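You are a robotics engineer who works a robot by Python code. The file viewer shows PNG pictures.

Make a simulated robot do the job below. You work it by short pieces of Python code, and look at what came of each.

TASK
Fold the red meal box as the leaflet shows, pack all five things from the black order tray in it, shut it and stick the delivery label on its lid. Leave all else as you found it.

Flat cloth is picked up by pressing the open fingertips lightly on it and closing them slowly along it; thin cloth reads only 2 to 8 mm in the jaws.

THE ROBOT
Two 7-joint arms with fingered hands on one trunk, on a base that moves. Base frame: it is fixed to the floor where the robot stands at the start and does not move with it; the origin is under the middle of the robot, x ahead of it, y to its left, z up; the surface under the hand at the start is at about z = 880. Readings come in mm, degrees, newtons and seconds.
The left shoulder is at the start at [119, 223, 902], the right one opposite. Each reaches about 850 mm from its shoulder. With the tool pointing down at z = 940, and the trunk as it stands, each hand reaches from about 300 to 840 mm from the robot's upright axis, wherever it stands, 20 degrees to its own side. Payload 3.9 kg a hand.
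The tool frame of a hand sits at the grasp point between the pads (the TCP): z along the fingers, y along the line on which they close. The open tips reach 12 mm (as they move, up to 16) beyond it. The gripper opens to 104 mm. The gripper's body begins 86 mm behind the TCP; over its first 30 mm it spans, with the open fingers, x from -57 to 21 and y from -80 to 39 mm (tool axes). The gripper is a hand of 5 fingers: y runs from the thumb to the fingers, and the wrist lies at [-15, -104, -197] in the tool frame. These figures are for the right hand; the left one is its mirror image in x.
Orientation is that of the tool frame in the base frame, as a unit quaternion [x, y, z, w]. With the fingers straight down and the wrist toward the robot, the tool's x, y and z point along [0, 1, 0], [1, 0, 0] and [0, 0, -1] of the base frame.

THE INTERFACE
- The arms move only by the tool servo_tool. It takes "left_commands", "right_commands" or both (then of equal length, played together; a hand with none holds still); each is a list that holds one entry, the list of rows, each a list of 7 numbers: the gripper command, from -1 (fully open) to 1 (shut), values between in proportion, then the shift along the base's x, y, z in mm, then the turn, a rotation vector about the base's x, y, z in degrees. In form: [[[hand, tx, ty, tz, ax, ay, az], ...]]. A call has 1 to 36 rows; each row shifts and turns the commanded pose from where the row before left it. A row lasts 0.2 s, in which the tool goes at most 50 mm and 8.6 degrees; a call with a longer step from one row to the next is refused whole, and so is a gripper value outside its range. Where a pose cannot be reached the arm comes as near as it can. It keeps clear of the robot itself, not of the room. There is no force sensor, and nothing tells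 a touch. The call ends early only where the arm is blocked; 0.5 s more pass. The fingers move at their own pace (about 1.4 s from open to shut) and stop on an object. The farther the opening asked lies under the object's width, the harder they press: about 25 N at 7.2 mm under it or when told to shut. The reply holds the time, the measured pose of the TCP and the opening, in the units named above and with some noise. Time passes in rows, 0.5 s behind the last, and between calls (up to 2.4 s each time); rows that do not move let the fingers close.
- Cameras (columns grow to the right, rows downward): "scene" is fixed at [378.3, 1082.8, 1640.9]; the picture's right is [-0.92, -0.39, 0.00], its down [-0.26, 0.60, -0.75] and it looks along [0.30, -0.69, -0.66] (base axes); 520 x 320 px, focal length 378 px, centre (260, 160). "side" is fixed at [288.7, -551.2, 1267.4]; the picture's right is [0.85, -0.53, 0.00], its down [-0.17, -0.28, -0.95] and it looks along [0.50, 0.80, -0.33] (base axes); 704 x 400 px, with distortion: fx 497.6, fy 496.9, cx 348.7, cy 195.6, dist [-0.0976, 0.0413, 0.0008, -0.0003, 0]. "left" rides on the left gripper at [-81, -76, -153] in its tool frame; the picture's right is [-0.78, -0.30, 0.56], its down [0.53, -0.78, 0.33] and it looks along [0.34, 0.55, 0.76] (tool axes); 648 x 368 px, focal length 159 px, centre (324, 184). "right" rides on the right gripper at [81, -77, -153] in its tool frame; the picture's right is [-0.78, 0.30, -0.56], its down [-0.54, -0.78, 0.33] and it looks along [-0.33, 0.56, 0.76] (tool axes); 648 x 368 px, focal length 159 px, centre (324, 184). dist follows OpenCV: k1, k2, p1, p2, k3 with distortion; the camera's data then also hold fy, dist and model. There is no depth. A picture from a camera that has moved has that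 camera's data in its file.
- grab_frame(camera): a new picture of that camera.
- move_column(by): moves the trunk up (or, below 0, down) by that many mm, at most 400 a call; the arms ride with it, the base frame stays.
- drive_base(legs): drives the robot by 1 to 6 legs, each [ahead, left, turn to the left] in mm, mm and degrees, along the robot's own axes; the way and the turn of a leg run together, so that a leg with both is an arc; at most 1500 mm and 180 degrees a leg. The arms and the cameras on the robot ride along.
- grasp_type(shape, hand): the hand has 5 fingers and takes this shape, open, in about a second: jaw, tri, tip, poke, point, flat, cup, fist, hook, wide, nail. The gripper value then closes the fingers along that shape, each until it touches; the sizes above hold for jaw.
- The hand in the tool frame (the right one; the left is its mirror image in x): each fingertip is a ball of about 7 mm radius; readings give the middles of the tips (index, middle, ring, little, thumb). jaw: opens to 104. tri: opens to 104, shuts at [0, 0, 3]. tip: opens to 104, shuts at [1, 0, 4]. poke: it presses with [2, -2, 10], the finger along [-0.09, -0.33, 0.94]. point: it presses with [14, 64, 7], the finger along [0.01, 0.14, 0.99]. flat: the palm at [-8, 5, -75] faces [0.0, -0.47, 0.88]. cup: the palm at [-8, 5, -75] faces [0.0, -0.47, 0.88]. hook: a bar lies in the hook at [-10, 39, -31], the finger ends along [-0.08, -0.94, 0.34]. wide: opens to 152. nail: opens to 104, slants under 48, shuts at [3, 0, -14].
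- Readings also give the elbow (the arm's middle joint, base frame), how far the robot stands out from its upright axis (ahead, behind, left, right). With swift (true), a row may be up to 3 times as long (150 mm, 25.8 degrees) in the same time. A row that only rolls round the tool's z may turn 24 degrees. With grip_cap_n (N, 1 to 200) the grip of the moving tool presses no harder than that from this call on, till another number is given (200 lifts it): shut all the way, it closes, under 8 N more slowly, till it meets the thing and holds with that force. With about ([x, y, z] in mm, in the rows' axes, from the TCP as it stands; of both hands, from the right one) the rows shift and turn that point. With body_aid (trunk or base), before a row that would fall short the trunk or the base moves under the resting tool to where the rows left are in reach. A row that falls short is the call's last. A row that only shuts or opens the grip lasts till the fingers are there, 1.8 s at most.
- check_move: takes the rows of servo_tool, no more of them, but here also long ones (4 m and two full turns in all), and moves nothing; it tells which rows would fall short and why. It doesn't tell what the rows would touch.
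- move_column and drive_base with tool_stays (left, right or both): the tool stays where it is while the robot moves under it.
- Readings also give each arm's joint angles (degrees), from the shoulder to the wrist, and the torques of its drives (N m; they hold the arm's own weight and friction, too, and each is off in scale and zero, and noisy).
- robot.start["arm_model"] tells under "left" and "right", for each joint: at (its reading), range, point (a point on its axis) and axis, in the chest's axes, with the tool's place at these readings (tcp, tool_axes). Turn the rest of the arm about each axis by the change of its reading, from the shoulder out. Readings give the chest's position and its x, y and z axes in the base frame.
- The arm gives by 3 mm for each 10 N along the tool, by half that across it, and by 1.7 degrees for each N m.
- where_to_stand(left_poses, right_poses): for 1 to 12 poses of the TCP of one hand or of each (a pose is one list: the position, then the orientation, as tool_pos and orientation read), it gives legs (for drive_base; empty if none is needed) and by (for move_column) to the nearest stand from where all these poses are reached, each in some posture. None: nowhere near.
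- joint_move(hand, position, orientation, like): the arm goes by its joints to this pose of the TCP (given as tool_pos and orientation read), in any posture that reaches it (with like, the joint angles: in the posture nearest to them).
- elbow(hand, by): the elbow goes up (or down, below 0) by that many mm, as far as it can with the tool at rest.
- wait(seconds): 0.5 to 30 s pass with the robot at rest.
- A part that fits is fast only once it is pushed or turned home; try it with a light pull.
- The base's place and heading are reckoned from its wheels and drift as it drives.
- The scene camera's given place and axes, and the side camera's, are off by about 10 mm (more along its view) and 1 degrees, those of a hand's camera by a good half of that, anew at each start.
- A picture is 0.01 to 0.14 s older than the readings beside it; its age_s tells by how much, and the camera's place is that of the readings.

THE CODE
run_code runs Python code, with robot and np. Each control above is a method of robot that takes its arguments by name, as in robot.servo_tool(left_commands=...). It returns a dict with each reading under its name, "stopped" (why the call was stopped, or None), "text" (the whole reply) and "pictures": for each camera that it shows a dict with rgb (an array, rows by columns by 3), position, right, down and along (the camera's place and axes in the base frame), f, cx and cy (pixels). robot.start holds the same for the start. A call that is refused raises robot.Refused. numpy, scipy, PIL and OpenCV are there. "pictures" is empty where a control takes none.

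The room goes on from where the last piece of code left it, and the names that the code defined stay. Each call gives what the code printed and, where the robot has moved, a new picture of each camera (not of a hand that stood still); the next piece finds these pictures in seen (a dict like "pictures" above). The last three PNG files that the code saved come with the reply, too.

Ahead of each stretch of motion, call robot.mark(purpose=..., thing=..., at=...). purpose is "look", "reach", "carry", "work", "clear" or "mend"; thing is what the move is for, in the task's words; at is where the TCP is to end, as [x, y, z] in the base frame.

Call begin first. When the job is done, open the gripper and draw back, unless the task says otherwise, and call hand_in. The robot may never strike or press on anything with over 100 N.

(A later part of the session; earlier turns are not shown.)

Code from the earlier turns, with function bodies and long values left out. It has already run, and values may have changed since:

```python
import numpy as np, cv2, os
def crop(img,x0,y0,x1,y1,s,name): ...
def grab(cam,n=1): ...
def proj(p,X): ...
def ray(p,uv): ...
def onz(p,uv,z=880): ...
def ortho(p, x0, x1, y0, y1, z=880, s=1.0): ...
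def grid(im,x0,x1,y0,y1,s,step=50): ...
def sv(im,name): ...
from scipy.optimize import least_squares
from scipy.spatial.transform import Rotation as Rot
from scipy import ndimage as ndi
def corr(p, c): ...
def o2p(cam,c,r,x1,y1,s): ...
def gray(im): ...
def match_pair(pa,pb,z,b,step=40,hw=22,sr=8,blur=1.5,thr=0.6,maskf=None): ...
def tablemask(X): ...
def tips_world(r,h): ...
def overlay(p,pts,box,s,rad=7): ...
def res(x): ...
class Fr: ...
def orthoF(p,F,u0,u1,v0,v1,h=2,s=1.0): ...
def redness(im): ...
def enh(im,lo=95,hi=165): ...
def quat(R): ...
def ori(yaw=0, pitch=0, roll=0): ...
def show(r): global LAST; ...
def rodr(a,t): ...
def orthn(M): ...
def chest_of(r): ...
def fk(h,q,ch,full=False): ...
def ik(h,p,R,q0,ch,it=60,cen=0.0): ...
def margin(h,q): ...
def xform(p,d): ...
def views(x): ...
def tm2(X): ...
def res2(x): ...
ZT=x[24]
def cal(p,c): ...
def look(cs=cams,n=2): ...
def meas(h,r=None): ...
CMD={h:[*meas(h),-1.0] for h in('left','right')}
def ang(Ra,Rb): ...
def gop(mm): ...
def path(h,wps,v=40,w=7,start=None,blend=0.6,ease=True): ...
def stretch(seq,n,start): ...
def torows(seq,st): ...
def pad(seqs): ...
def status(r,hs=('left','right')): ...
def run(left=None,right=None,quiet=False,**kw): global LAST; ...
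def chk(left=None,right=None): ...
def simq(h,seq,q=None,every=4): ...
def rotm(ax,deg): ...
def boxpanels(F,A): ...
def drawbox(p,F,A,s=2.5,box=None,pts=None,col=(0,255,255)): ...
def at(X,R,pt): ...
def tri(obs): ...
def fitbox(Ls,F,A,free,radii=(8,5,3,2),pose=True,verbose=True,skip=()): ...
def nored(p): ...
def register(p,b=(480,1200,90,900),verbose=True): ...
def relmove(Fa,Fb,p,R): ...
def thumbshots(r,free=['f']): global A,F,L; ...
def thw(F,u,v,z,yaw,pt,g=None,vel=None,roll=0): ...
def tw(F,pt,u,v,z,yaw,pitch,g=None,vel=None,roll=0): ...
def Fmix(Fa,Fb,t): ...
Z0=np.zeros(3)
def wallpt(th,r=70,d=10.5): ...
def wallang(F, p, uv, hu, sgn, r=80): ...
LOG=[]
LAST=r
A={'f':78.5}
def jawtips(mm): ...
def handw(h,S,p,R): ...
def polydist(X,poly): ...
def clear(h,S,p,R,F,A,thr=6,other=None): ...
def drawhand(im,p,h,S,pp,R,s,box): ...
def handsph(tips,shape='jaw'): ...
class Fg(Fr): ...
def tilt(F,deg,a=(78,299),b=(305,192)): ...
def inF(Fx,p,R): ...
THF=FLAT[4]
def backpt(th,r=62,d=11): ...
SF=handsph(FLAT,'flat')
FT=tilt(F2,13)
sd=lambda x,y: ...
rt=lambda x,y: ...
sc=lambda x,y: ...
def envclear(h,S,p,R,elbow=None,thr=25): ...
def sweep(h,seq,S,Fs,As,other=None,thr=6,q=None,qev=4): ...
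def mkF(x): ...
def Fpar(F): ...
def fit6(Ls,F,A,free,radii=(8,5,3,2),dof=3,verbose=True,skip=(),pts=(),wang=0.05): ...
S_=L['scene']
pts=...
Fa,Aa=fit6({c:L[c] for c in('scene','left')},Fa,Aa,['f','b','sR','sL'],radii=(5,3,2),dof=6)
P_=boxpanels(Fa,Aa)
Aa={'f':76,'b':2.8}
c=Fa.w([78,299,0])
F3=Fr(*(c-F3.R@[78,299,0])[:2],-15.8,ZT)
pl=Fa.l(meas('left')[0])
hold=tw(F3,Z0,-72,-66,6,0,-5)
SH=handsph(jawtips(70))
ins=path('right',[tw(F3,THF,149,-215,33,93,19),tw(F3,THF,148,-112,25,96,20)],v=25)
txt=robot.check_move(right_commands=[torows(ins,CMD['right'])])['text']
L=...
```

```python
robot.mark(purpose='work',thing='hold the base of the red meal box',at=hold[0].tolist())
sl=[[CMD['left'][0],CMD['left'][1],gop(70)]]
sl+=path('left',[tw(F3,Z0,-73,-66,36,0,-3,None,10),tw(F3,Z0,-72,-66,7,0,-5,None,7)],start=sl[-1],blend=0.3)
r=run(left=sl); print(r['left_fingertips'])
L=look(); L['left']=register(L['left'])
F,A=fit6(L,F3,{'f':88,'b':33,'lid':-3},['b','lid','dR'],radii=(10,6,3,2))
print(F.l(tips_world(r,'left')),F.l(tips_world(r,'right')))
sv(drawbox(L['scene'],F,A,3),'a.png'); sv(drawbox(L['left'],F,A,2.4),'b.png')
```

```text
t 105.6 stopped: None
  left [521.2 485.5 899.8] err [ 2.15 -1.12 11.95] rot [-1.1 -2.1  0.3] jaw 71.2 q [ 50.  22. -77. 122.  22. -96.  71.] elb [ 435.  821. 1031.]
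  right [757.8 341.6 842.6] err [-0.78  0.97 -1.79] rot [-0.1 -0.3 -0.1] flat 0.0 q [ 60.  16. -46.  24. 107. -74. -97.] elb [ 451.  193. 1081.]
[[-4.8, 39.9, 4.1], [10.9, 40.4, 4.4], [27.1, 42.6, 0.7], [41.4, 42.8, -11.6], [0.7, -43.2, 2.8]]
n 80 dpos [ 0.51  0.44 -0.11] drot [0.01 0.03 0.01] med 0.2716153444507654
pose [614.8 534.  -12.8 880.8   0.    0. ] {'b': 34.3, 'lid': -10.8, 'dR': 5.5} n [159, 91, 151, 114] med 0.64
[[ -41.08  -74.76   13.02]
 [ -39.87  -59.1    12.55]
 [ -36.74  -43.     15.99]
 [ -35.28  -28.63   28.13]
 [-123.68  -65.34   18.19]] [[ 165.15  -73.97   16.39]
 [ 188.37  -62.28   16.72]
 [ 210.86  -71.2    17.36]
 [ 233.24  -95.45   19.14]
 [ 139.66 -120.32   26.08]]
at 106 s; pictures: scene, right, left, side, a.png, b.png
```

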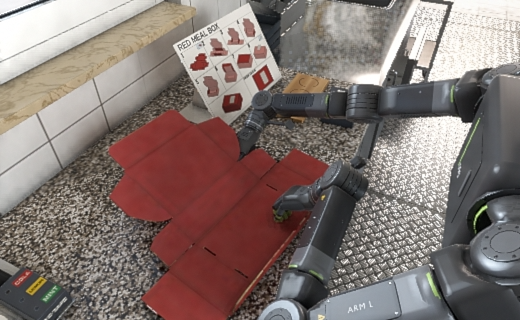

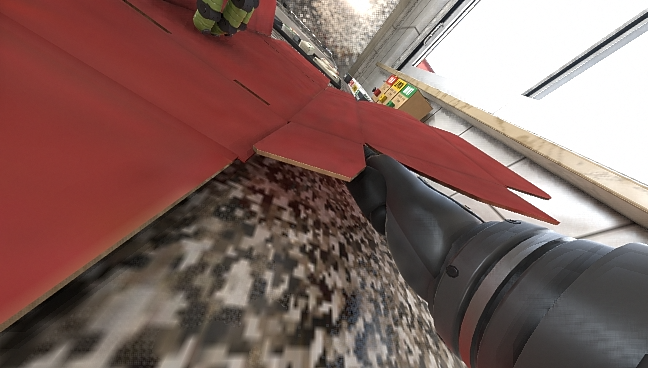

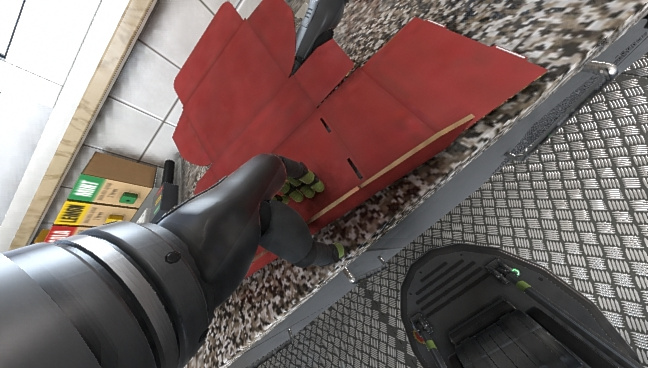

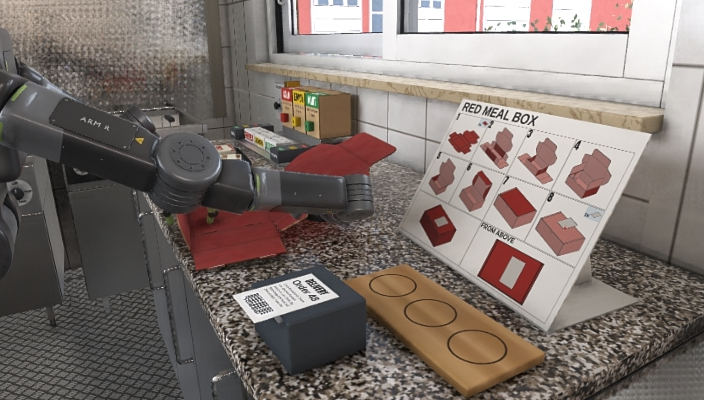

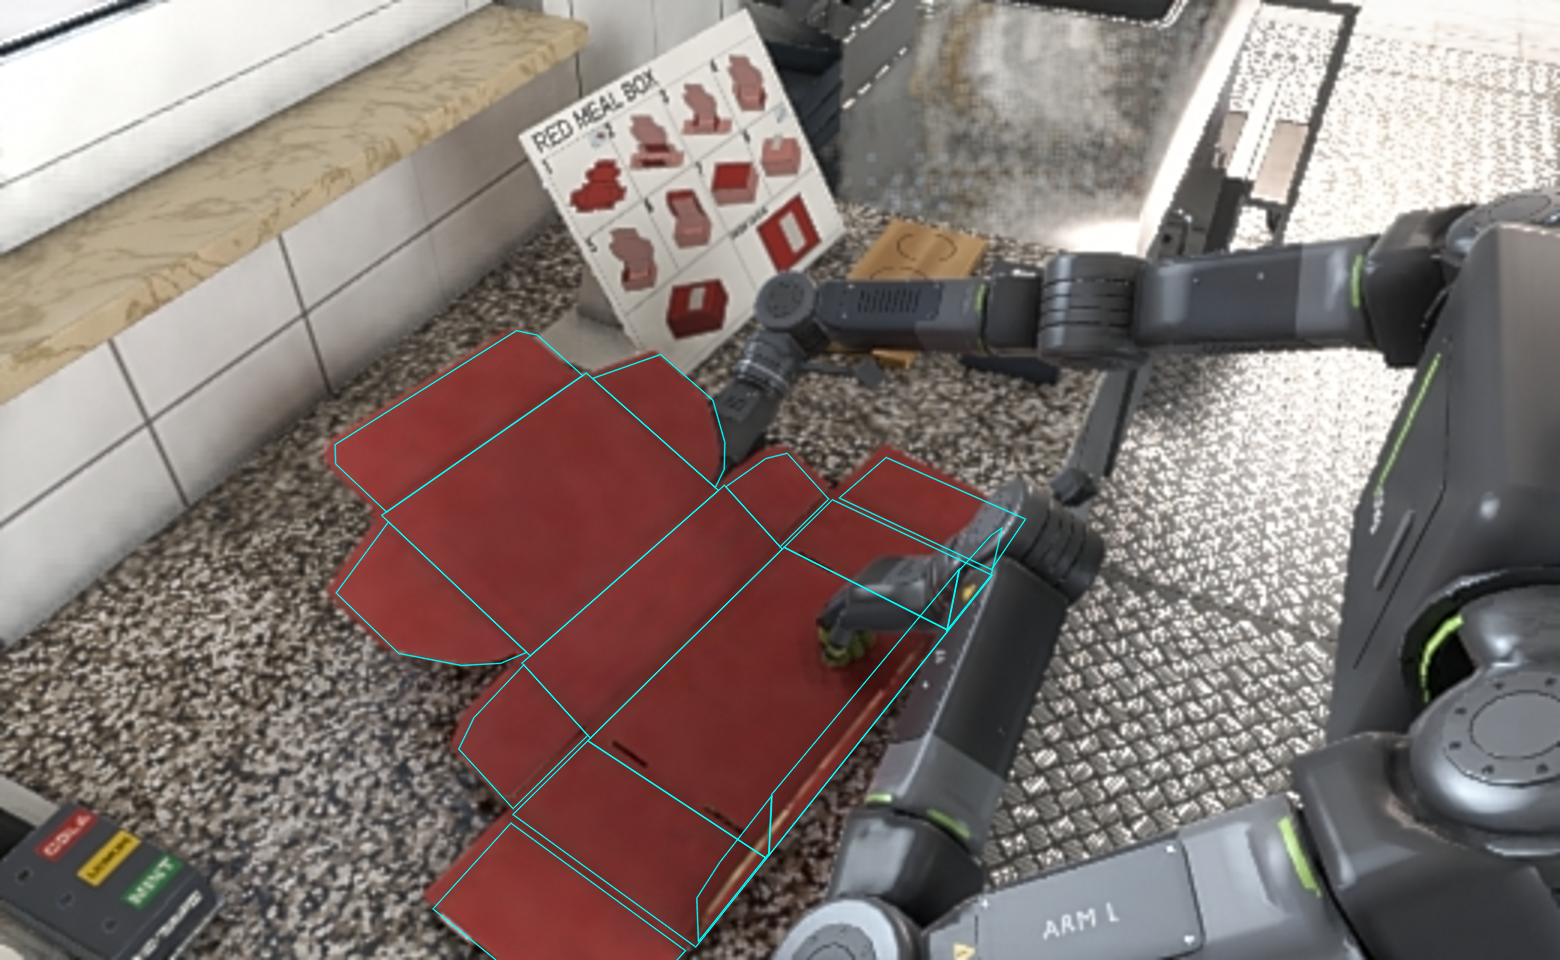

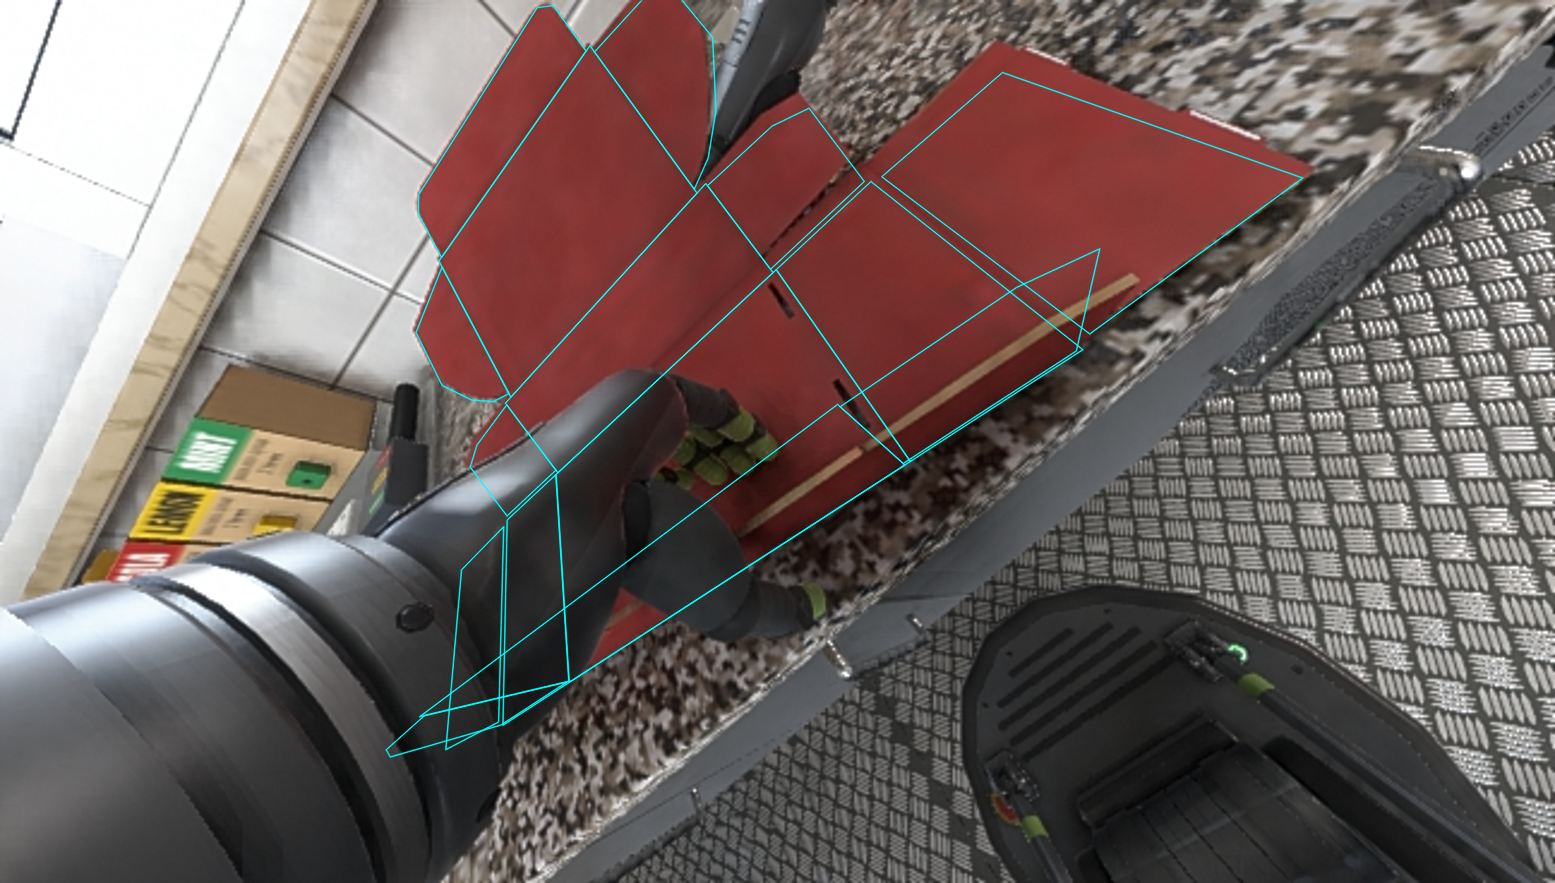

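```python
_run=run
def run(*a,**k):
    r=_run(*a,**k); LOG.append((r,{h:(CMD[h][0].copy(),CMD[h][1].copy()) for h in CMD})); return r
print(LAST['left_joint torques'],LAST['right_joint torques'])
Fa,Aa=fit6(L,F,{'f':78,'b':25,'lid':-3},['b','lid','dR','ebR'],radii=(6,3,2),dof=6,skip=('f','efL','efR'))
c=Fa.w([-87,0,0]); F=Fr(0,0,Fa.a,ZT); F=Fr(*(c-F.R@[-87,0,0])[:2],Fa.a,ZT); print(F.o,F.a,F.l(tips_world(LAST,'right'))[4])
def bw(th,r=70,v=-106): 
    u,z=backpt(th,r,10.5); return tw(F,THF,u,v,z,93-min(th,100)*0.05,20-min(th,90)*0.1)
arc=path('right',[bw(36,63,-114),bw(45,68,-108)]+[bw(t) for t in range(55,131,5)],v=10)
SH=handsph(jawtips(70)); ths=np.linspace(36,130,len(arc))
q=sweep('right',arc,SF,F,lambda i:{'f':78,'b':float(np.degrees(np.arctan2(*(F.l(arc[i][0]+arc[i][1]@THF)-[87,0,1.2])[[2,0]]))+8.5)},other=('left',SH,*meas('left')),thr=3)
print(robot.check_move(right_commands=[torows(arc,CMD['right'])])['text'])
```

```text
[4.49, 2.44, -0.99, -1.71, 1.34, -0.15, -0.18] [22.83, 0.81, 4.97, 6.42, 2.4, -0.13, 0.16]
pose [612.9 535.4 -12.7 892.3  -4.9   0.3] {'b': 15.0, 'lid': 3.3, 'dR': 7.5, 'ebR': -11.7} n [177, 106, 154, 153] med 0.46
[613.23 535.31 880.85] -12.698749893794755 [ 141.18 -121.61   26.08]
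0 [762. 343. 847.] [ 60.  15. -40.  24.  99. -75. -95.]  thumb-b:-2 thumb-ebR:-2 
1 [766. 346. 854.]   thumb-b:-1 thumb-ebR:-1 palm-dR:1 
2 [766. 350. 862.]   thumb-b:-1 thumb-lid:2 thumb-ebR:0 thumb-dR:3 
3 [762. 352. 871.]   thumb-b:-0 thumb-lid:2 thumb-ebR:2 
4 [756. 353. 878.] [ 55.  18. -35.  44.  87. -75. -77.]  thumb-b:-0 thumb-lid:3 
5 [749. 354. 884.]   thumb-b:-0 
6 [741. 354. 889.]   thumb-b:-0 
7 [732. 355. 893.]   thumb-b:-0 
8 [723. 356. 896.] [ 51.  26. -40.  64.  87. -72. -63.]  thumb-b:-0 
9 [714. 358. 897.]   thumb-b:-0 
10 [704. 360. 897.]   thumb-b:-0 
11 [695. 362. 896.]   thumb-b:-0 
12 [686. 364. 893.] [ 46.  32. -43.  77.  88. -68. -56.]  thumb-b:-0 
13 [677. 366. 889.]   thumb-b:-0 
14 [673. 367. 887.] [ 45.  33. -44.  80.  88. -66. -54.]  thumb-b:-0 
every row is in reach
right fingertips at the last pose, as now bent (base frame): [[684.0, 456.0, 928.0], [709.0, 461.0, 926.0], [728.0, 446.0, 929.0], [743.0, 417.0, 934.0], [646.0, 422.0, 943.0]]
at 106 s; pictures: scene, side
```

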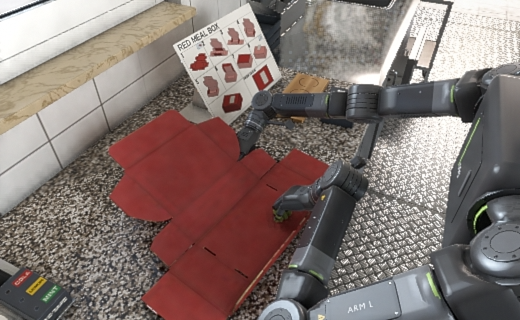

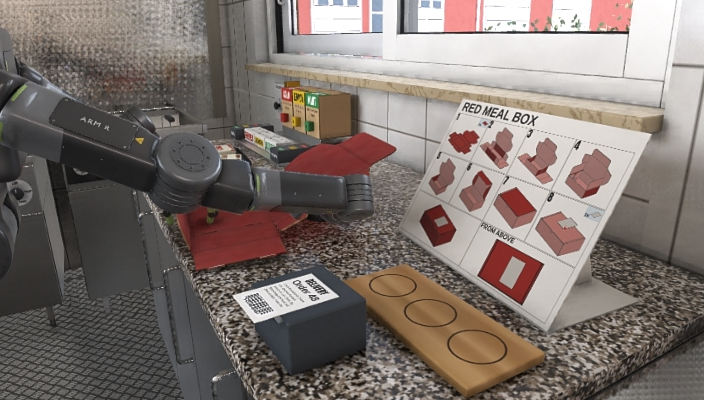

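```python
robot.mark(purpose='work',thing='back wall of the red meal box',at=arc[-1][0].tolist())
r=run(right=arc[:9]); print(r['left_joint torques'],r['right_joint torques'],r['right_fingertips'])
L=look()
Fa,Aa=fit6(L,F,{'f':78,'b':88,'lid':0},['b','lid'],radii=(14,10,6,3,2),dof=3,skip=('f','efL','efR'))
print(Fa.l(tips_world(r,'left')),Fa.l(tips_world(r,'right'))[4])
sv(drawbox(L['scene'],Fa,Aa,3),'a.png'); sv(drawbox(L['left'],Fa,Aa,2.4),'b.png'); sv(drawbox(L['side'],Fa,Aa,2.2),'c.png')
```

```text
t 108.1 stopped: None
  left [522.6 487.5 896.7] err [3.55 0.88 8.85] rot [-0.6 -2.   0.4] jaw 69.6 q [ 50.  22. -77. 122.  22. -96.  71.] elb [ 431.  825. 1030.]
  right [723.1 358.6 896.8] err [0.21 2.15 0.91] rot [-0.3  0.  -0.1] flat 0.0 q [ 58.  31. -57.  64. 100. -63. -63.] elb [ 419.  120. 1083.]
[7.51, 0.32, 0.06, 0.14, 1.41, -0.25, -0.11] [17.72, 1.54, 6.19, 4.69, 1.48, -0.36, -0.14] [[12.1, 97.0, -25.4], [-11.4, 106.2, -19.9], [-33.4, 96.9, -23.8], [-53.1, 72.6, -33.5], [38.2, 57.8, -47.7]]
pose [614.3 537.   -9.8 880.8   0.    0. ] {'b': 86.2, 'lid': -2.5} n [151, 139, 87, 70] med 0.62
[[ -40.29  -76.03    8.87]
 [ -38.61  -57.91    9.36]
 [ -36.95  -41.59   12.94]
 [ -34.38  -27.35   26.18]
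 [-124.76  -60.41   15.36]] [ 103.21 -106.81   73.78]
at 108 s; pictures: scene, right, side, a.png, b.png, c.png
```

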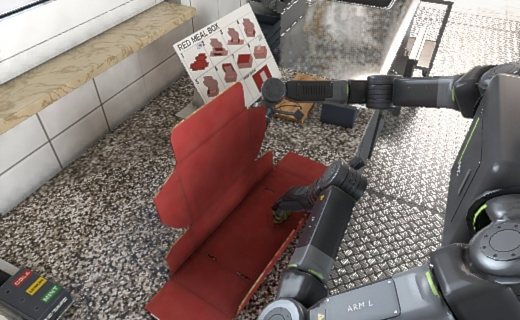

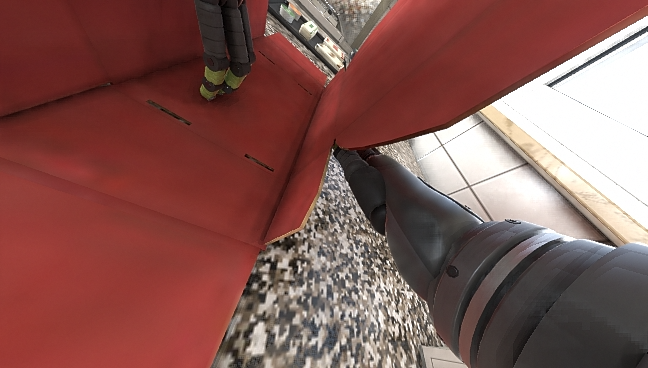

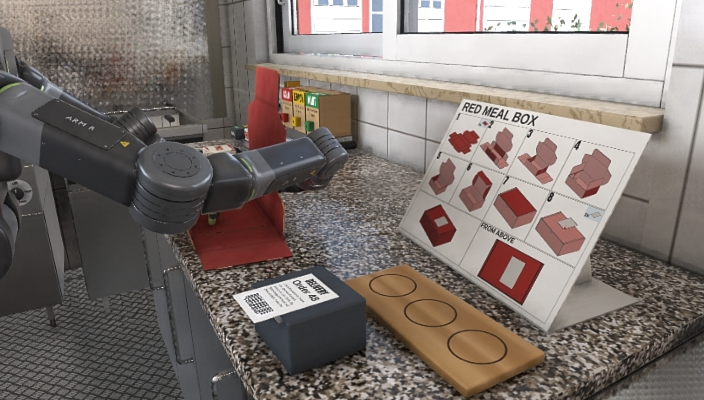

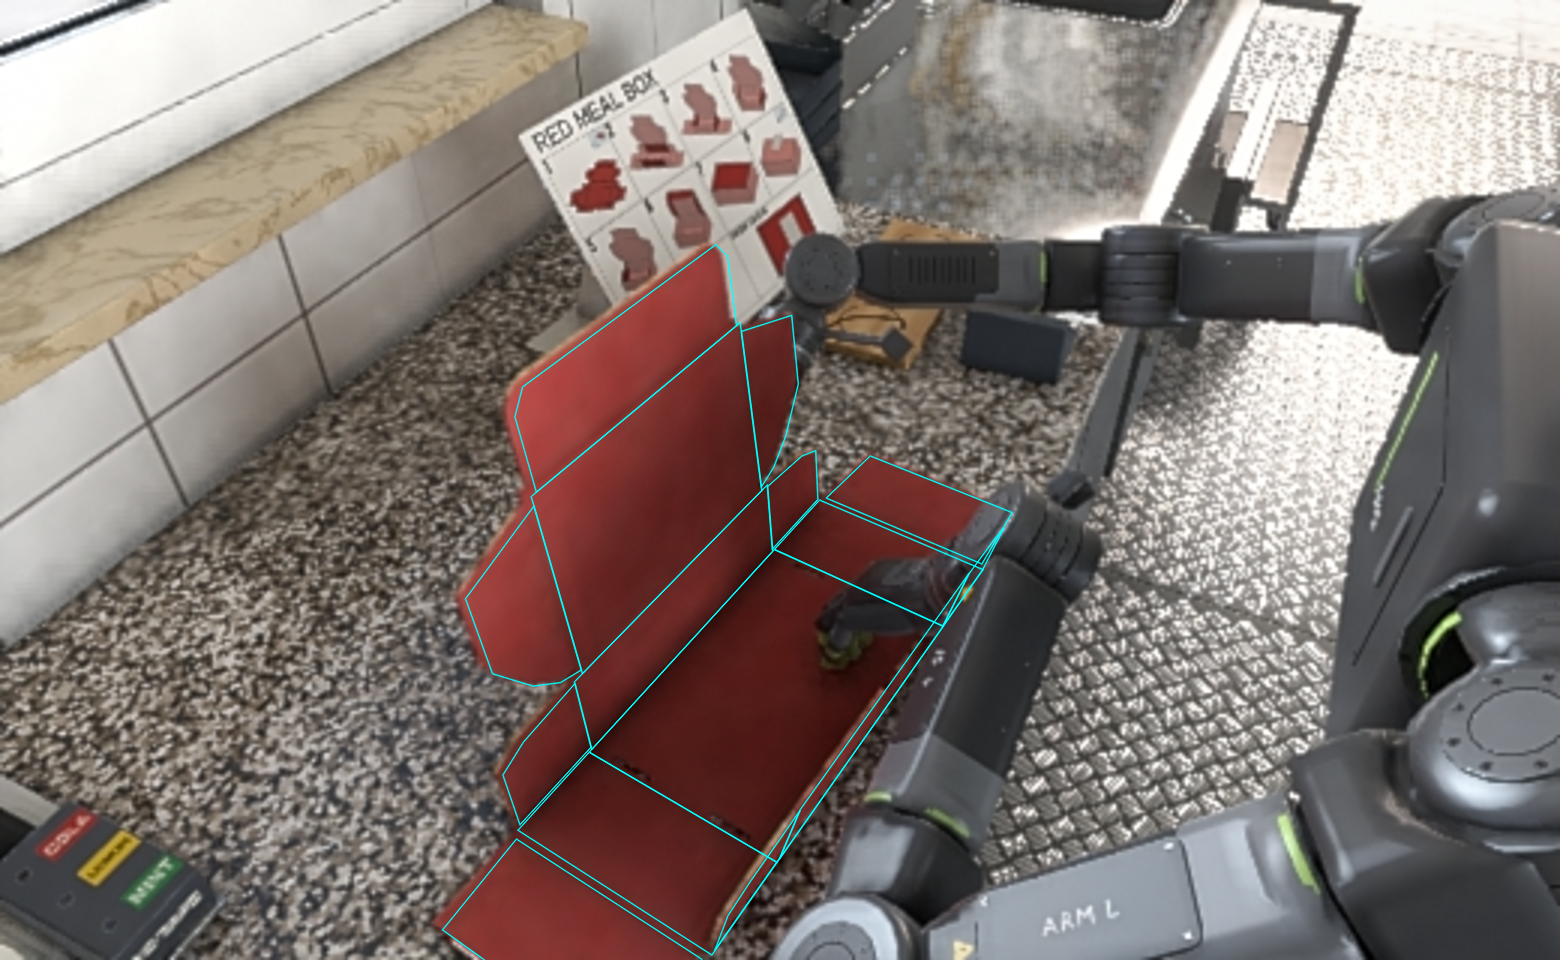

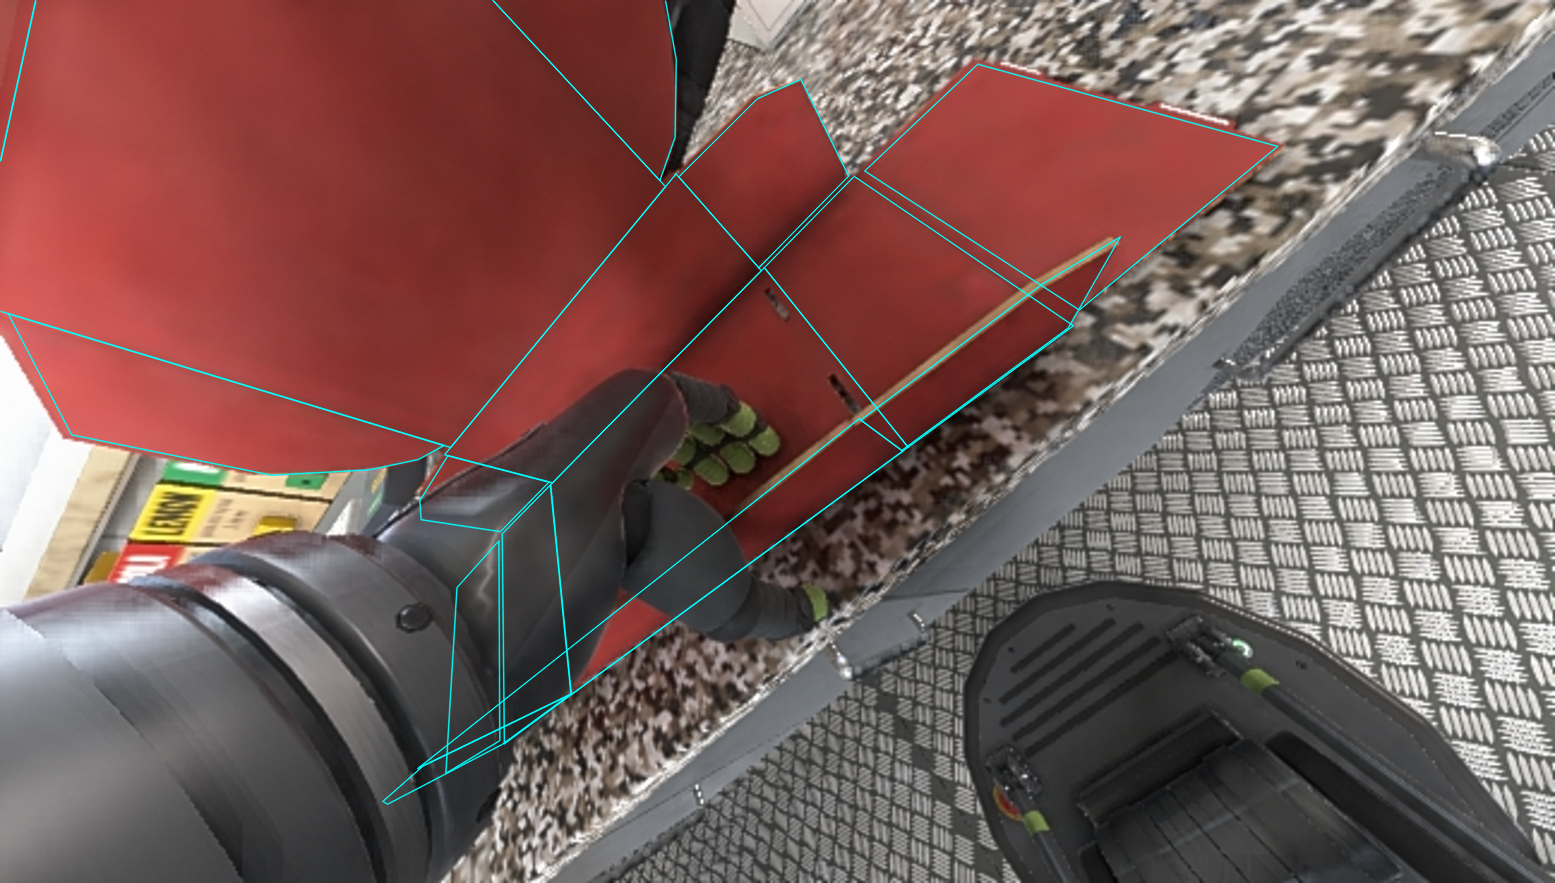

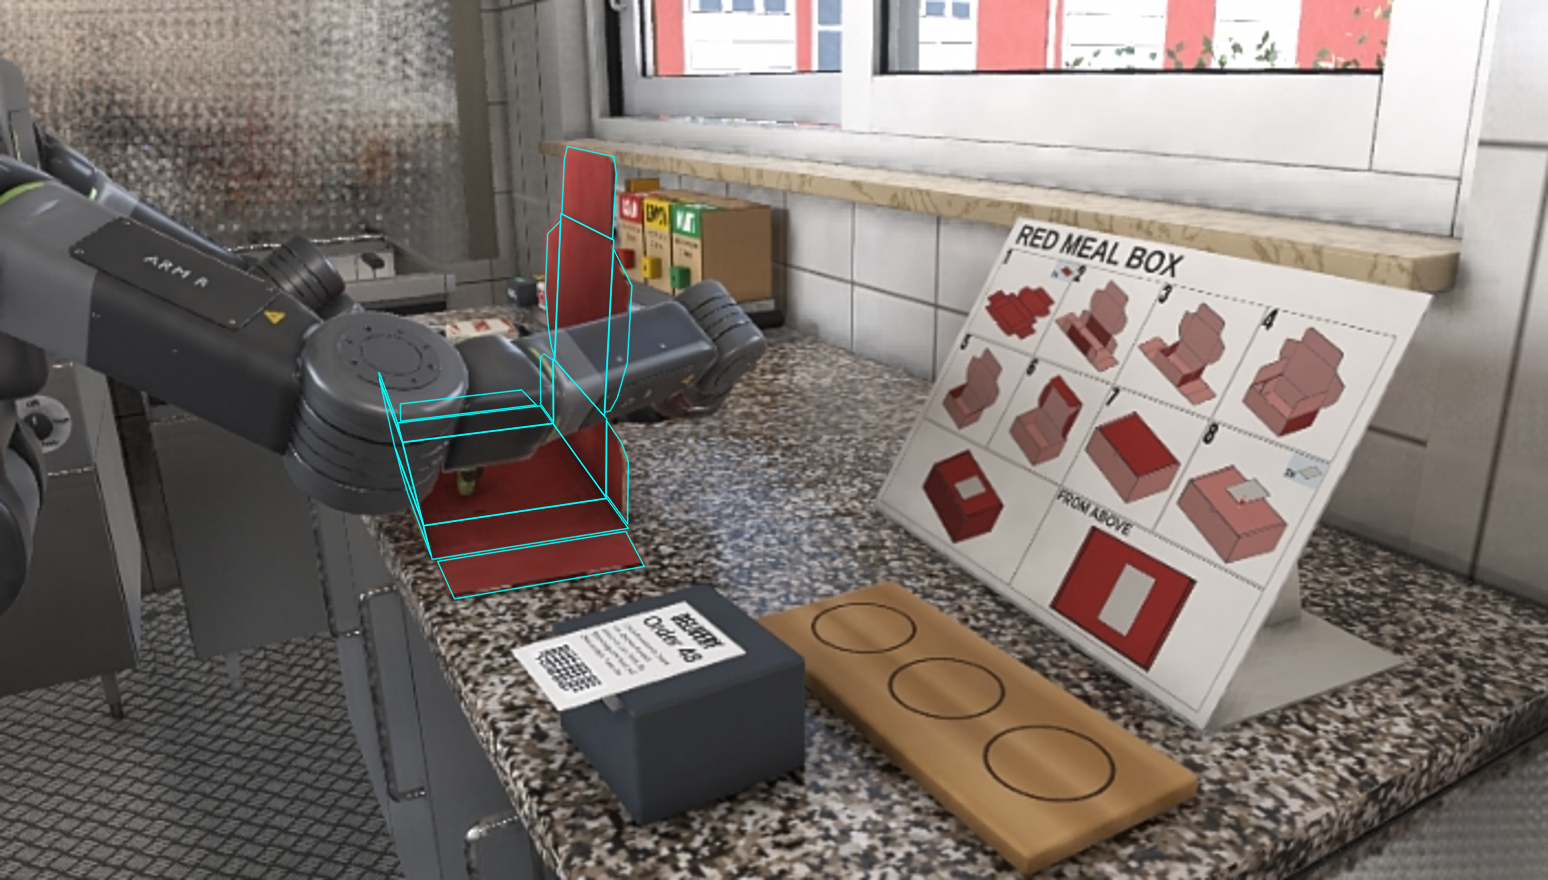

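```python
F=Fr(614.3,537,-9.8,ZT)
L=look()
for c in L: sv(L[c]['rgb'],c+'.png') if c!='scene' else None
import inspect
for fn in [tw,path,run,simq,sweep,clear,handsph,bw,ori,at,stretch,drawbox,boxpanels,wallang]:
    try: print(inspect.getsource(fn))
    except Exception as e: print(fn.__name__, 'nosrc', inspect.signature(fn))
print(CMD)
```

```text
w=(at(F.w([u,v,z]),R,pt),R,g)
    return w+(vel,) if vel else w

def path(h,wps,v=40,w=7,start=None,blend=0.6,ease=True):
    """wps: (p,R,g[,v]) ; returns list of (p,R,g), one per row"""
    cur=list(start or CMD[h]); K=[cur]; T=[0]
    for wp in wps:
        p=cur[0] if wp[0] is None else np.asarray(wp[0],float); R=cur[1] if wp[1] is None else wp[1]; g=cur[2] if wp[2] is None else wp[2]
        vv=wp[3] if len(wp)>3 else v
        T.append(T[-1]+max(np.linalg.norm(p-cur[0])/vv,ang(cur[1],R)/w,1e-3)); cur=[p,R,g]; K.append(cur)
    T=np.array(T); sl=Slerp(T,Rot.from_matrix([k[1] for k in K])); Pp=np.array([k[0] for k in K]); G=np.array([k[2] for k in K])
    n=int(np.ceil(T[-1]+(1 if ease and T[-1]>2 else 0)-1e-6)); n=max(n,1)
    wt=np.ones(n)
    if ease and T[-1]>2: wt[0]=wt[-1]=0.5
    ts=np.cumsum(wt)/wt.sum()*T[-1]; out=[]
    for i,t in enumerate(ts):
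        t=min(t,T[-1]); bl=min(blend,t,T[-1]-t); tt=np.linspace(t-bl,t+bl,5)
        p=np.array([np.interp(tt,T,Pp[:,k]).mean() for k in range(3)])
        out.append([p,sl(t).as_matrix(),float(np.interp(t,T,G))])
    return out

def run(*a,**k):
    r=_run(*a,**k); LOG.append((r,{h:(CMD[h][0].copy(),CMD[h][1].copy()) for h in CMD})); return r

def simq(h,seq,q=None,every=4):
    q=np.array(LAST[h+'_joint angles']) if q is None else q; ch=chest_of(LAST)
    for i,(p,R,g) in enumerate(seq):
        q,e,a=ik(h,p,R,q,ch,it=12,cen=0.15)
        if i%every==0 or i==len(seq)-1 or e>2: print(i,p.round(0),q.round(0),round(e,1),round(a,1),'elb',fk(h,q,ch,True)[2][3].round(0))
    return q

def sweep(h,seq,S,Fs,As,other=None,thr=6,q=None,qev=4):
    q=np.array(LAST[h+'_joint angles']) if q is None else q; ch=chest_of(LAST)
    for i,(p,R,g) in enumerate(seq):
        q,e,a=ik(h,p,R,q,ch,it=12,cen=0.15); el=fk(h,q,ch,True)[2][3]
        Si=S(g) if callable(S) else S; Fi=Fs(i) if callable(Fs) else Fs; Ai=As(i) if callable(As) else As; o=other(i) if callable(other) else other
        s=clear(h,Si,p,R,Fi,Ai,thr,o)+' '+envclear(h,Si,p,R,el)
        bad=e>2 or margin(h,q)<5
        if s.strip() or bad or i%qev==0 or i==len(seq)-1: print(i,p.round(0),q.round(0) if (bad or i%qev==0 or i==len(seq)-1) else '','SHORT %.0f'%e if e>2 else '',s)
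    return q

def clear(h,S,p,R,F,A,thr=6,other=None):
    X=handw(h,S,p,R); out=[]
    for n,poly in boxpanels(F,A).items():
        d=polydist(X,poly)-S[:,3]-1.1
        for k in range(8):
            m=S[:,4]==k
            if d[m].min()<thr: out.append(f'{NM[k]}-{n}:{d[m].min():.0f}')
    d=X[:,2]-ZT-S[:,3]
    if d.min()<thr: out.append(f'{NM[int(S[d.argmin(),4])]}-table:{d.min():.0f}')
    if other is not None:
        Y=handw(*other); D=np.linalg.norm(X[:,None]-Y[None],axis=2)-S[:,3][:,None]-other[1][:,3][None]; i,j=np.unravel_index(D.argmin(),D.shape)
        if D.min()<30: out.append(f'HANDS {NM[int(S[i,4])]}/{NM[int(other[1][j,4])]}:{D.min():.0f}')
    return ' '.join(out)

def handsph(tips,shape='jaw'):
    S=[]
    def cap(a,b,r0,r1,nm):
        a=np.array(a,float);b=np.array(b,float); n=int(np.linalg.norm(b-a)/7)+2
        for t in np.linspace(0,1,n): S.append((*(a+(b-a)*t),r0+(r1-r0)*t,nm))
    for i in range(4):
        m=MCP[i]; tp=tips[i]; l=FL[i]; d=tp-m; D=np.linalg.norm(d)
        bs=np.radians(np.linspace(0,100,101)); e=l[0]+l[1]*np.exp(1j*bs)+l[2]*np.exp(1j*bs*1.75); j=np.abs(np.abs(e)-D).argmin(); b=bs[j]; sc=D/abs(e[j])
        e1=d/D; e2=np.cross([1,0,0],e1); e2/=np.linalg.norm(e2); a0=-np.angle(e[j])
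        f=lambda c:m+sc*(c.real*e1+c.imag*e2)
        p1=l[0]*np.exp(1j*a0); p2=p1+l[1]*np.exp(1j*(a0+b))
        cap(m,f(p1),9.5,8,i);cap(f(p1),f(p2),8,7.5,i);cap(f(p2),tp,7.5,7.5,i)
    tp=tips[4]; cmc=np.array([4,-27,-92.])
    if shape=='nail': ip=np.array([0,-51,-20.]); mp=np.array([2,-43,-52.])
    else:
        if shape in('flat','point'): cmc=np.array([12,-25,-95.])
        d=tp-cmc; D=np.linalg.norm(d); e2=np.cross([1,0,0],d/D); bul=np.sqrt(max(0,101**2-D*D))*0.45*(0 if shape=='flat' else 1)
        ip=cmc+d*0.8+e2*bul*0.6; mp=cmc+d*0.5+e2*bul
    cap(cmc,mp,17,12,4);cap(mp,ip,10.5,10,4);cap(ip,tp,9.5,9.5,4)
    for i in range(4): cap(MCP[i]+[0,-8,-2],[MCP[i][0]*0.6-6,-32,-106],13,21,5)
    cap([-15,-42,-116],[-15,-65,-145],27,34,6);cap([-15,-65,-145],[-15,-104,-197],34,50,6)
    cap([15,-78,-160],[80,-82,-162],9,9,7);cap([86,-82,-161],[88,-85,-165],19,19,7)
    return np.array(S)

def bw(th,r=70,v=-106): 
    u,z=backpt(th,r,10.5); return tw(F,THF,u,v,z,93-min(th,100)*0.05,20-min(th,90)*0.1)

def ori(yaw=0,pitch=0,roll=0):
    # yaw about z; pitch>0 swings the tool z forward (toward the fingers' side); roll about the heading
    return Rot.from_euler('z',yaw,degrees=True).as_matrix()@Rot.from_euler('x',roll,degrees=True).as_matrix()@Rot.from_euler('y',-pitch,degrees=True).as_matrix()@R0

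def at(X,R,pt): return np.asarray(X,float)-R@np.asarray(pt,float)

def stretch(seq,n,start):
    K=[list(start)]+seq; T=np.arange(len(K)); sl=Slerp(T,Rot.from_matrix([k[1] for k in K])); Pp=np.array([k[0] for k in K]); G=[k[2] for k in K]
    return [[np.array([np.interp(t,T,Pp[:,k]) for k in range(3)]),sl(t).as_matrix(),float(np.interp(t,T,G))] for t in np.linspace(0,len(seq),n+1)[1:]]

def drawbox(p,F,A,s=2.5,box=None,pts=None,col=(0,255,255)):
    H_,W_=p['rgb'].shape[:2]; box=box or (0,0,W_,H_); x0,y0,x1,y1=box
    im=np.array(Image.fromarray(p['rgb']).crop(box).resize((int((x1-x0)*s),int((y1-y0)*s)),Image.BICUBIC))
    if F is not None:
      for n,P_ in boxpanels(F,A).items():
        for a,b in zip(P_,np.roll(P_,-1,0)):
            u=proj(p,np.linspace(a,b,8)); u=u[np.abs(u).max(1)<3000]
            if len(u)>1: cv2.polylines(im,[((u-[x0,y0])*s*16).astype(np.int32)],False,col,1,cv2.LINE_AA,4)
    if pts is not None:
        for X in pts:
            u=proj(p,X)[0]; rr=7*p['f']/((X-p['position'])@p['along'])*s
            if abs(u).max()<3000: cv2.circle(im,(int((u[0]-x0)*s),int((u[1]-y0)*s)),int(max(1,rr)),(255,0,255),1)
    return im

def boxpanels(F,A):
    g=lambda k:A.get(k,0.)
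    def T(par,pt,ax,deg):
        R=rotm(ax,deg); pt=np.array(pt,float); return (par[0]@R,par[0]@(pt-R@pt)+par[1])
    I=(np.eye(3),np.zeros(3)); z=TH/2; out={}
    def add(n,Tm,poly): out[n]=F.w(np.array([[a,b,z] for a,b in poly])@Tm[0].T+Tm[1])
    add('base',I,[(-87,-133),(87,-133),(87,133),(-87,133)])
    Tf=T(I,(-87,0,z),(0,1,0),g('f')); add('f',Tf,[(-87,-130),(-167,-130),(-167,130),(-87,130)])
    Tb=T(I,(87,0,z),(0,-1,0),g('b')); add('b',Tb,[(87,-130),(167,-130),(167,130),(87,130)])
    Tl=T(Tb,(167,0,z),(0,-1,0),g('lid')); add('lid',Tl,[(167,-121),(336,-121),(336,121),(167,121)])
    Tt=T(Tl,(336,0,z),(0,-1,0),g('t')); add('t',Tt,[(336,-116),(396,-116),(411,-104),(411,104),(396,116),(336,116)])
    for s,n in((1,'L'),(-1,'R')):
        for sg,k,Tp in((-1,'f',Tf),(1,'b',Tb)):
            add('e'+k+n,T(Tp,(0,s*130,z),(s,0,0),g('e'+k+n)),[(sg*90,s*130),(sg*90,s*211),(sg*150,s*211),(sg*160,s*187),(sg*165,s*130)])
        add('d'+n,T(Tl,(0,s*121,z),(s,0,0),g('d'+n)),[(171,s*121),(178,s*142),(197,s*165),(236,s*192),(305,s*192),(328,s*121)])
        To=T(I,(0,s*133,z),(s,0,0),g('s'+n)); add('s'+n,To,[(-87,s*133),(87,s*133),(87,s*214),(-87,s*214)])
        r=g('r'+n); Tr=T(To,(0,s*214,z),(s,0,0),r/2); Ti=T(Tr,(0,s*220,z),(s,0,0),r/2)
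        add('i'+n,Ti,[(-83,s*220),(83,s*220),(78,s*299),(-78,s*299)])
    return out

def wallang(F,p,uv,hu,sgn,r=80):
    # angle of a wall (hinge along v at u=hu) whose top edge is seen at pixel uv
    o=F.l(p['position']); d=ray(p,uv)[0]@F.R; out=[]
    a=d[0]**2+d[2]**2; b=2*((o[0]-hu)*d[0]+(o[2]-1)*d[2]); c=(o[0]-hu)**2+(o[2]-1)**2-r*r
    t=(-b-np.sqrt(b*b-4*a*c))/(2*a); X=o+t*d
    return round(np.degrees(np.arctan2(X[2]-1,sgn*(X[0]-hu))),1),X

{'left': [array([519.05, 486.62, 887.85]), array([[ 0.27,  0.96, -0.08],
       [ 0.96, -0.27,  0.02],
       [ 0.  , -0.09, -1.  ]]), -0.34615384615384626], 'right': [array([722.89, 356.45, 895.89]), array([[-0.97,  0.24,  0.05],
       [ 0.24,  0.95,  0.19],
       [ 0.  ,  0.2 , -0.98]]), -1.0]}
at 108 s; pictures: side.png, left.png, right.png
```

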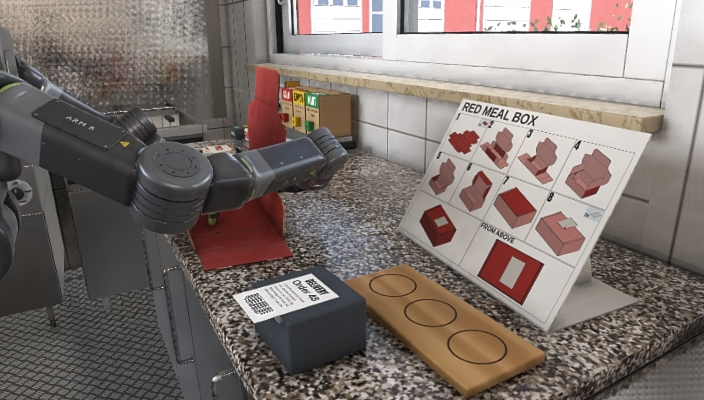

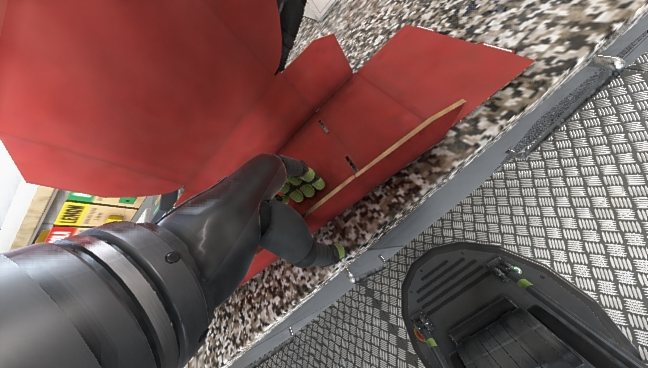

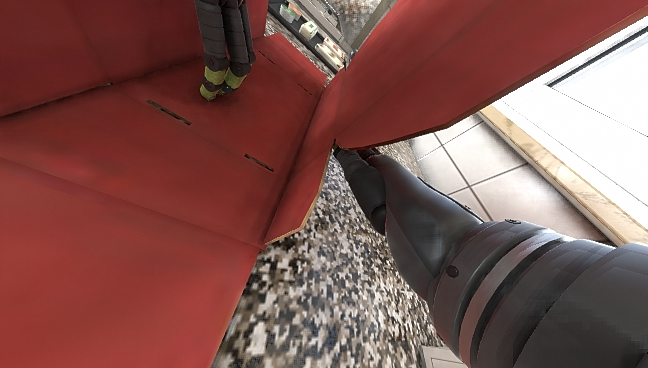

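```python
print(LAST['text'])
print(len(arc)); 
for a in arc: print(F.l(a[0]+a[1]@np.array(THF)).round(1))
```

```text
time_s: 108.1
left_tool_pos: [522.6, 487.5, 896.7]
left_orientation: [0.795, 0.606, -0.016, -0.02]
left_opening: 69.6
left_shape: jaw
left_fingertips: [[-7.5, 42.8, 4.8], [10.7, 42.7, 4.3], [27.1, 42.6, 0.7], [41.5, 43.1, -12.6], [-0.1, -43.0, 2.7]]
left_joint angles: [50.2, 21.8, -77.3, 121.7, 22.3, -95.6, 71.3]
left_joint torques: [7.51, 0.32, 0.06, 0.14, 1.41, -0.25, -0.11]
left_elbow: [431.3, 825.3, 1030.5]
right_tool_pos: [723.1, 358.6, 896.8]
right_orientation: [0.123, 0.988, 0.095, 0.012]
right_opening: 0.0
right_shape: flat
right_fingertips: [[12.1, 97.0, -25.4], [-11.4, 106.2, -19.9], [-33.4, 96.9, -23.8], [-53.1, 72.6, -33.5], [38.2, 57.8, -47.7]]
right_joint angles: [57.5, 31.3, -56.6, 64.1, 100.5, -63.4, -63.4]
right_joint torques: [17.72, 1.54, 6.19, 4.69, 1.48, -0.36, -0.14]
right_elbow: [419.0, 119.8, 1082.9]
right joints allow a turn about the tool's z of: [210.0, -50.0]
trunk travel left (down, up): [-343.0, 49.0]
robot x, y, heading: [166.1, 504.5, -1.8]
stands out: [635.0, 338.0, 390.0, 457.0]
chest position: [141.1, 505.0, 1229.8]
chest axes: [[0.9994, -0.0331, -0.0099], [0.0331, 0.9995, 0.0003], [0.0099, -0.0006, 1.0]]
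15
[ 132.1 -130.    26.9]
[ 136.5 -122.2   32.1]
[ 135.8 -118.    40.2]
[ 132.2 -115.6   48.1]
[ 126.5 -114.5   55. ]
[ 119.3 -114.1   60.4]
[ 111.4 -113.7   64.9]
[ 103.  -113.2   68.3]
[  94.2 -112.8   70.5]
[  85.  -112.3   71.8]
[  75.6 -111.8   71.7]
[  66.1 -111.4   70.3]
[  56.9 -110.9   67.7]
[  48.1 -110.5   63.9]
[  43.9 -110.2   61.6]
at 108 s; pictures: none, as the robot has not moved
```

```python
rl=LAST
SL=handsph(np.array(rl['left_fingertips'])*[-1,1,1]); pL,RL=meas('left')
for b in (110,120,125,130,135,140):
    print(b,clear('left',SL,pL,RL,F,dict(f=78,b=b,lid=-3),thr=8))
ths=[100,108,116,123,130,136,141]
arc2=[list(bw(t,r=70,v=-107)) for t in ths]
for a in arc2: a[2]=-1.0
SFd=handsph(np.array(rl['right_fingertips']),'flat')
sweep('right',arc2,SFd,F,lambda i:dict(f=78,b=ths[i]-7,lid=-3),other=('left',SL,pL,RL),qev=1)
```

```text
110 idx-base:-1 mid-base:-0 ring-base:3 thumb-f:-1 idx-table:1
120 idx-base:-1 mid-base:-0 ring-base:3 thumb-f:-1 idx-table:1
125 idx-base:-1 mid-base:-0 ring-base:3 thumb-f:-1 idx-table:1
130 idx-base:-1 mid-base:-0 ring-base:3 thumb-f:-1 idx-table:1
135 idx-base:-1 mid-base:-0 ring-base:3 thumb-f:-1 wrist-t:-5 idx-table:1
140 idx-base:-1 mid-base:-0 ring-base:3 thumb-f:-1 wrist-lid:3 wrist-t:-31 idx-table:1
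0 [717. 365. 898.] [ 56.  29. -52.  64.  97. -67. -64.]  thumb-b:0 thumb-lid:2 thumb-dR:5 
1 [707. 367. 897.] [ 53.  30. -50.  67.  95. -68. -63.]  thumb-b:0 thumb-lid:3 
2 [698. 368. 894.] [ 51.  30. -48.  70.  93. -68. -61.]  thumb-b:0 thumb-lid:4 
3 [690. 370. 891.] [ 50.  31. -47.  72.  92. -68. -60.]  thumb-b:0 thumb-lid:5 
4 [682. 371. 887.] [ 48.  31. -46.  74.  91. -68. -59.]  thumb-b:0 thumb-lid:5 
5 [676. 372. 883.] [ 47.  31. -46.  76.  90. -67. -59.]  thumb-b:-0 thumb-lid:6 
6 [672. 373. 879.] [ 46.  32. -45.  77.  90. -67. -59.]  thumb-b:-1
at 108 s; pictures: none, as the robot has not moved
```

```python
robot.mark(purpose='work',thing='back wall of the red meal box',at=[float(x) for x in arc2[-1][0]])
r=run(right=arc2)
tp=tips_world(r,'right'); print(F.l(tp[4]).round(1), np.array(r['right_fingertips'])[4]); print(F.l(tips_world(r,'left')).round(1))
L=look()
sv(drawbox(L['side'],F,dict(f=78,b=134,lid=-3),s=2),'a.png'); sv(drawbox(L['right'],F,dict(f=78,b=134,lid=-3),s=2),'b.png'); sv(drawbox(L['left'],F,dict(f=78,b=134,lid=-3),s=2),'c.png')
```

```text
t 110.1 stopped: None
  left [522.2 487.4 896.8] err [3.15 0.78 8.95] rot [-0.5 -1.7  0.3] jaw 67.7 q [ 50.  22. -77. 122.  23. -96.  71.] elb [ 432.  821. 1034.]
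  right [672.7 373.4 883.2] err [0.97 0.73 4.21] rot [ 0.7  0.3 -0.3] flat 0.0 q [ 52.  36. -58.  78. 100. -59. -59.] elb [ 387.   93. 1066.]
[  48.5 -103.5   61.3] [ 39.2  57.1 -48.2]
[[ -43.6  -75.1   10. ]
 [ -39.1  -58.1    9.3]
 [ -37.3  -41.8   12.9]
 [ -34.7  -27.6   26.1]
 [-125.2  -60.4   15.6]]
at 110 s; pictures: scene, right, side, a.png, b.png, c.png
```

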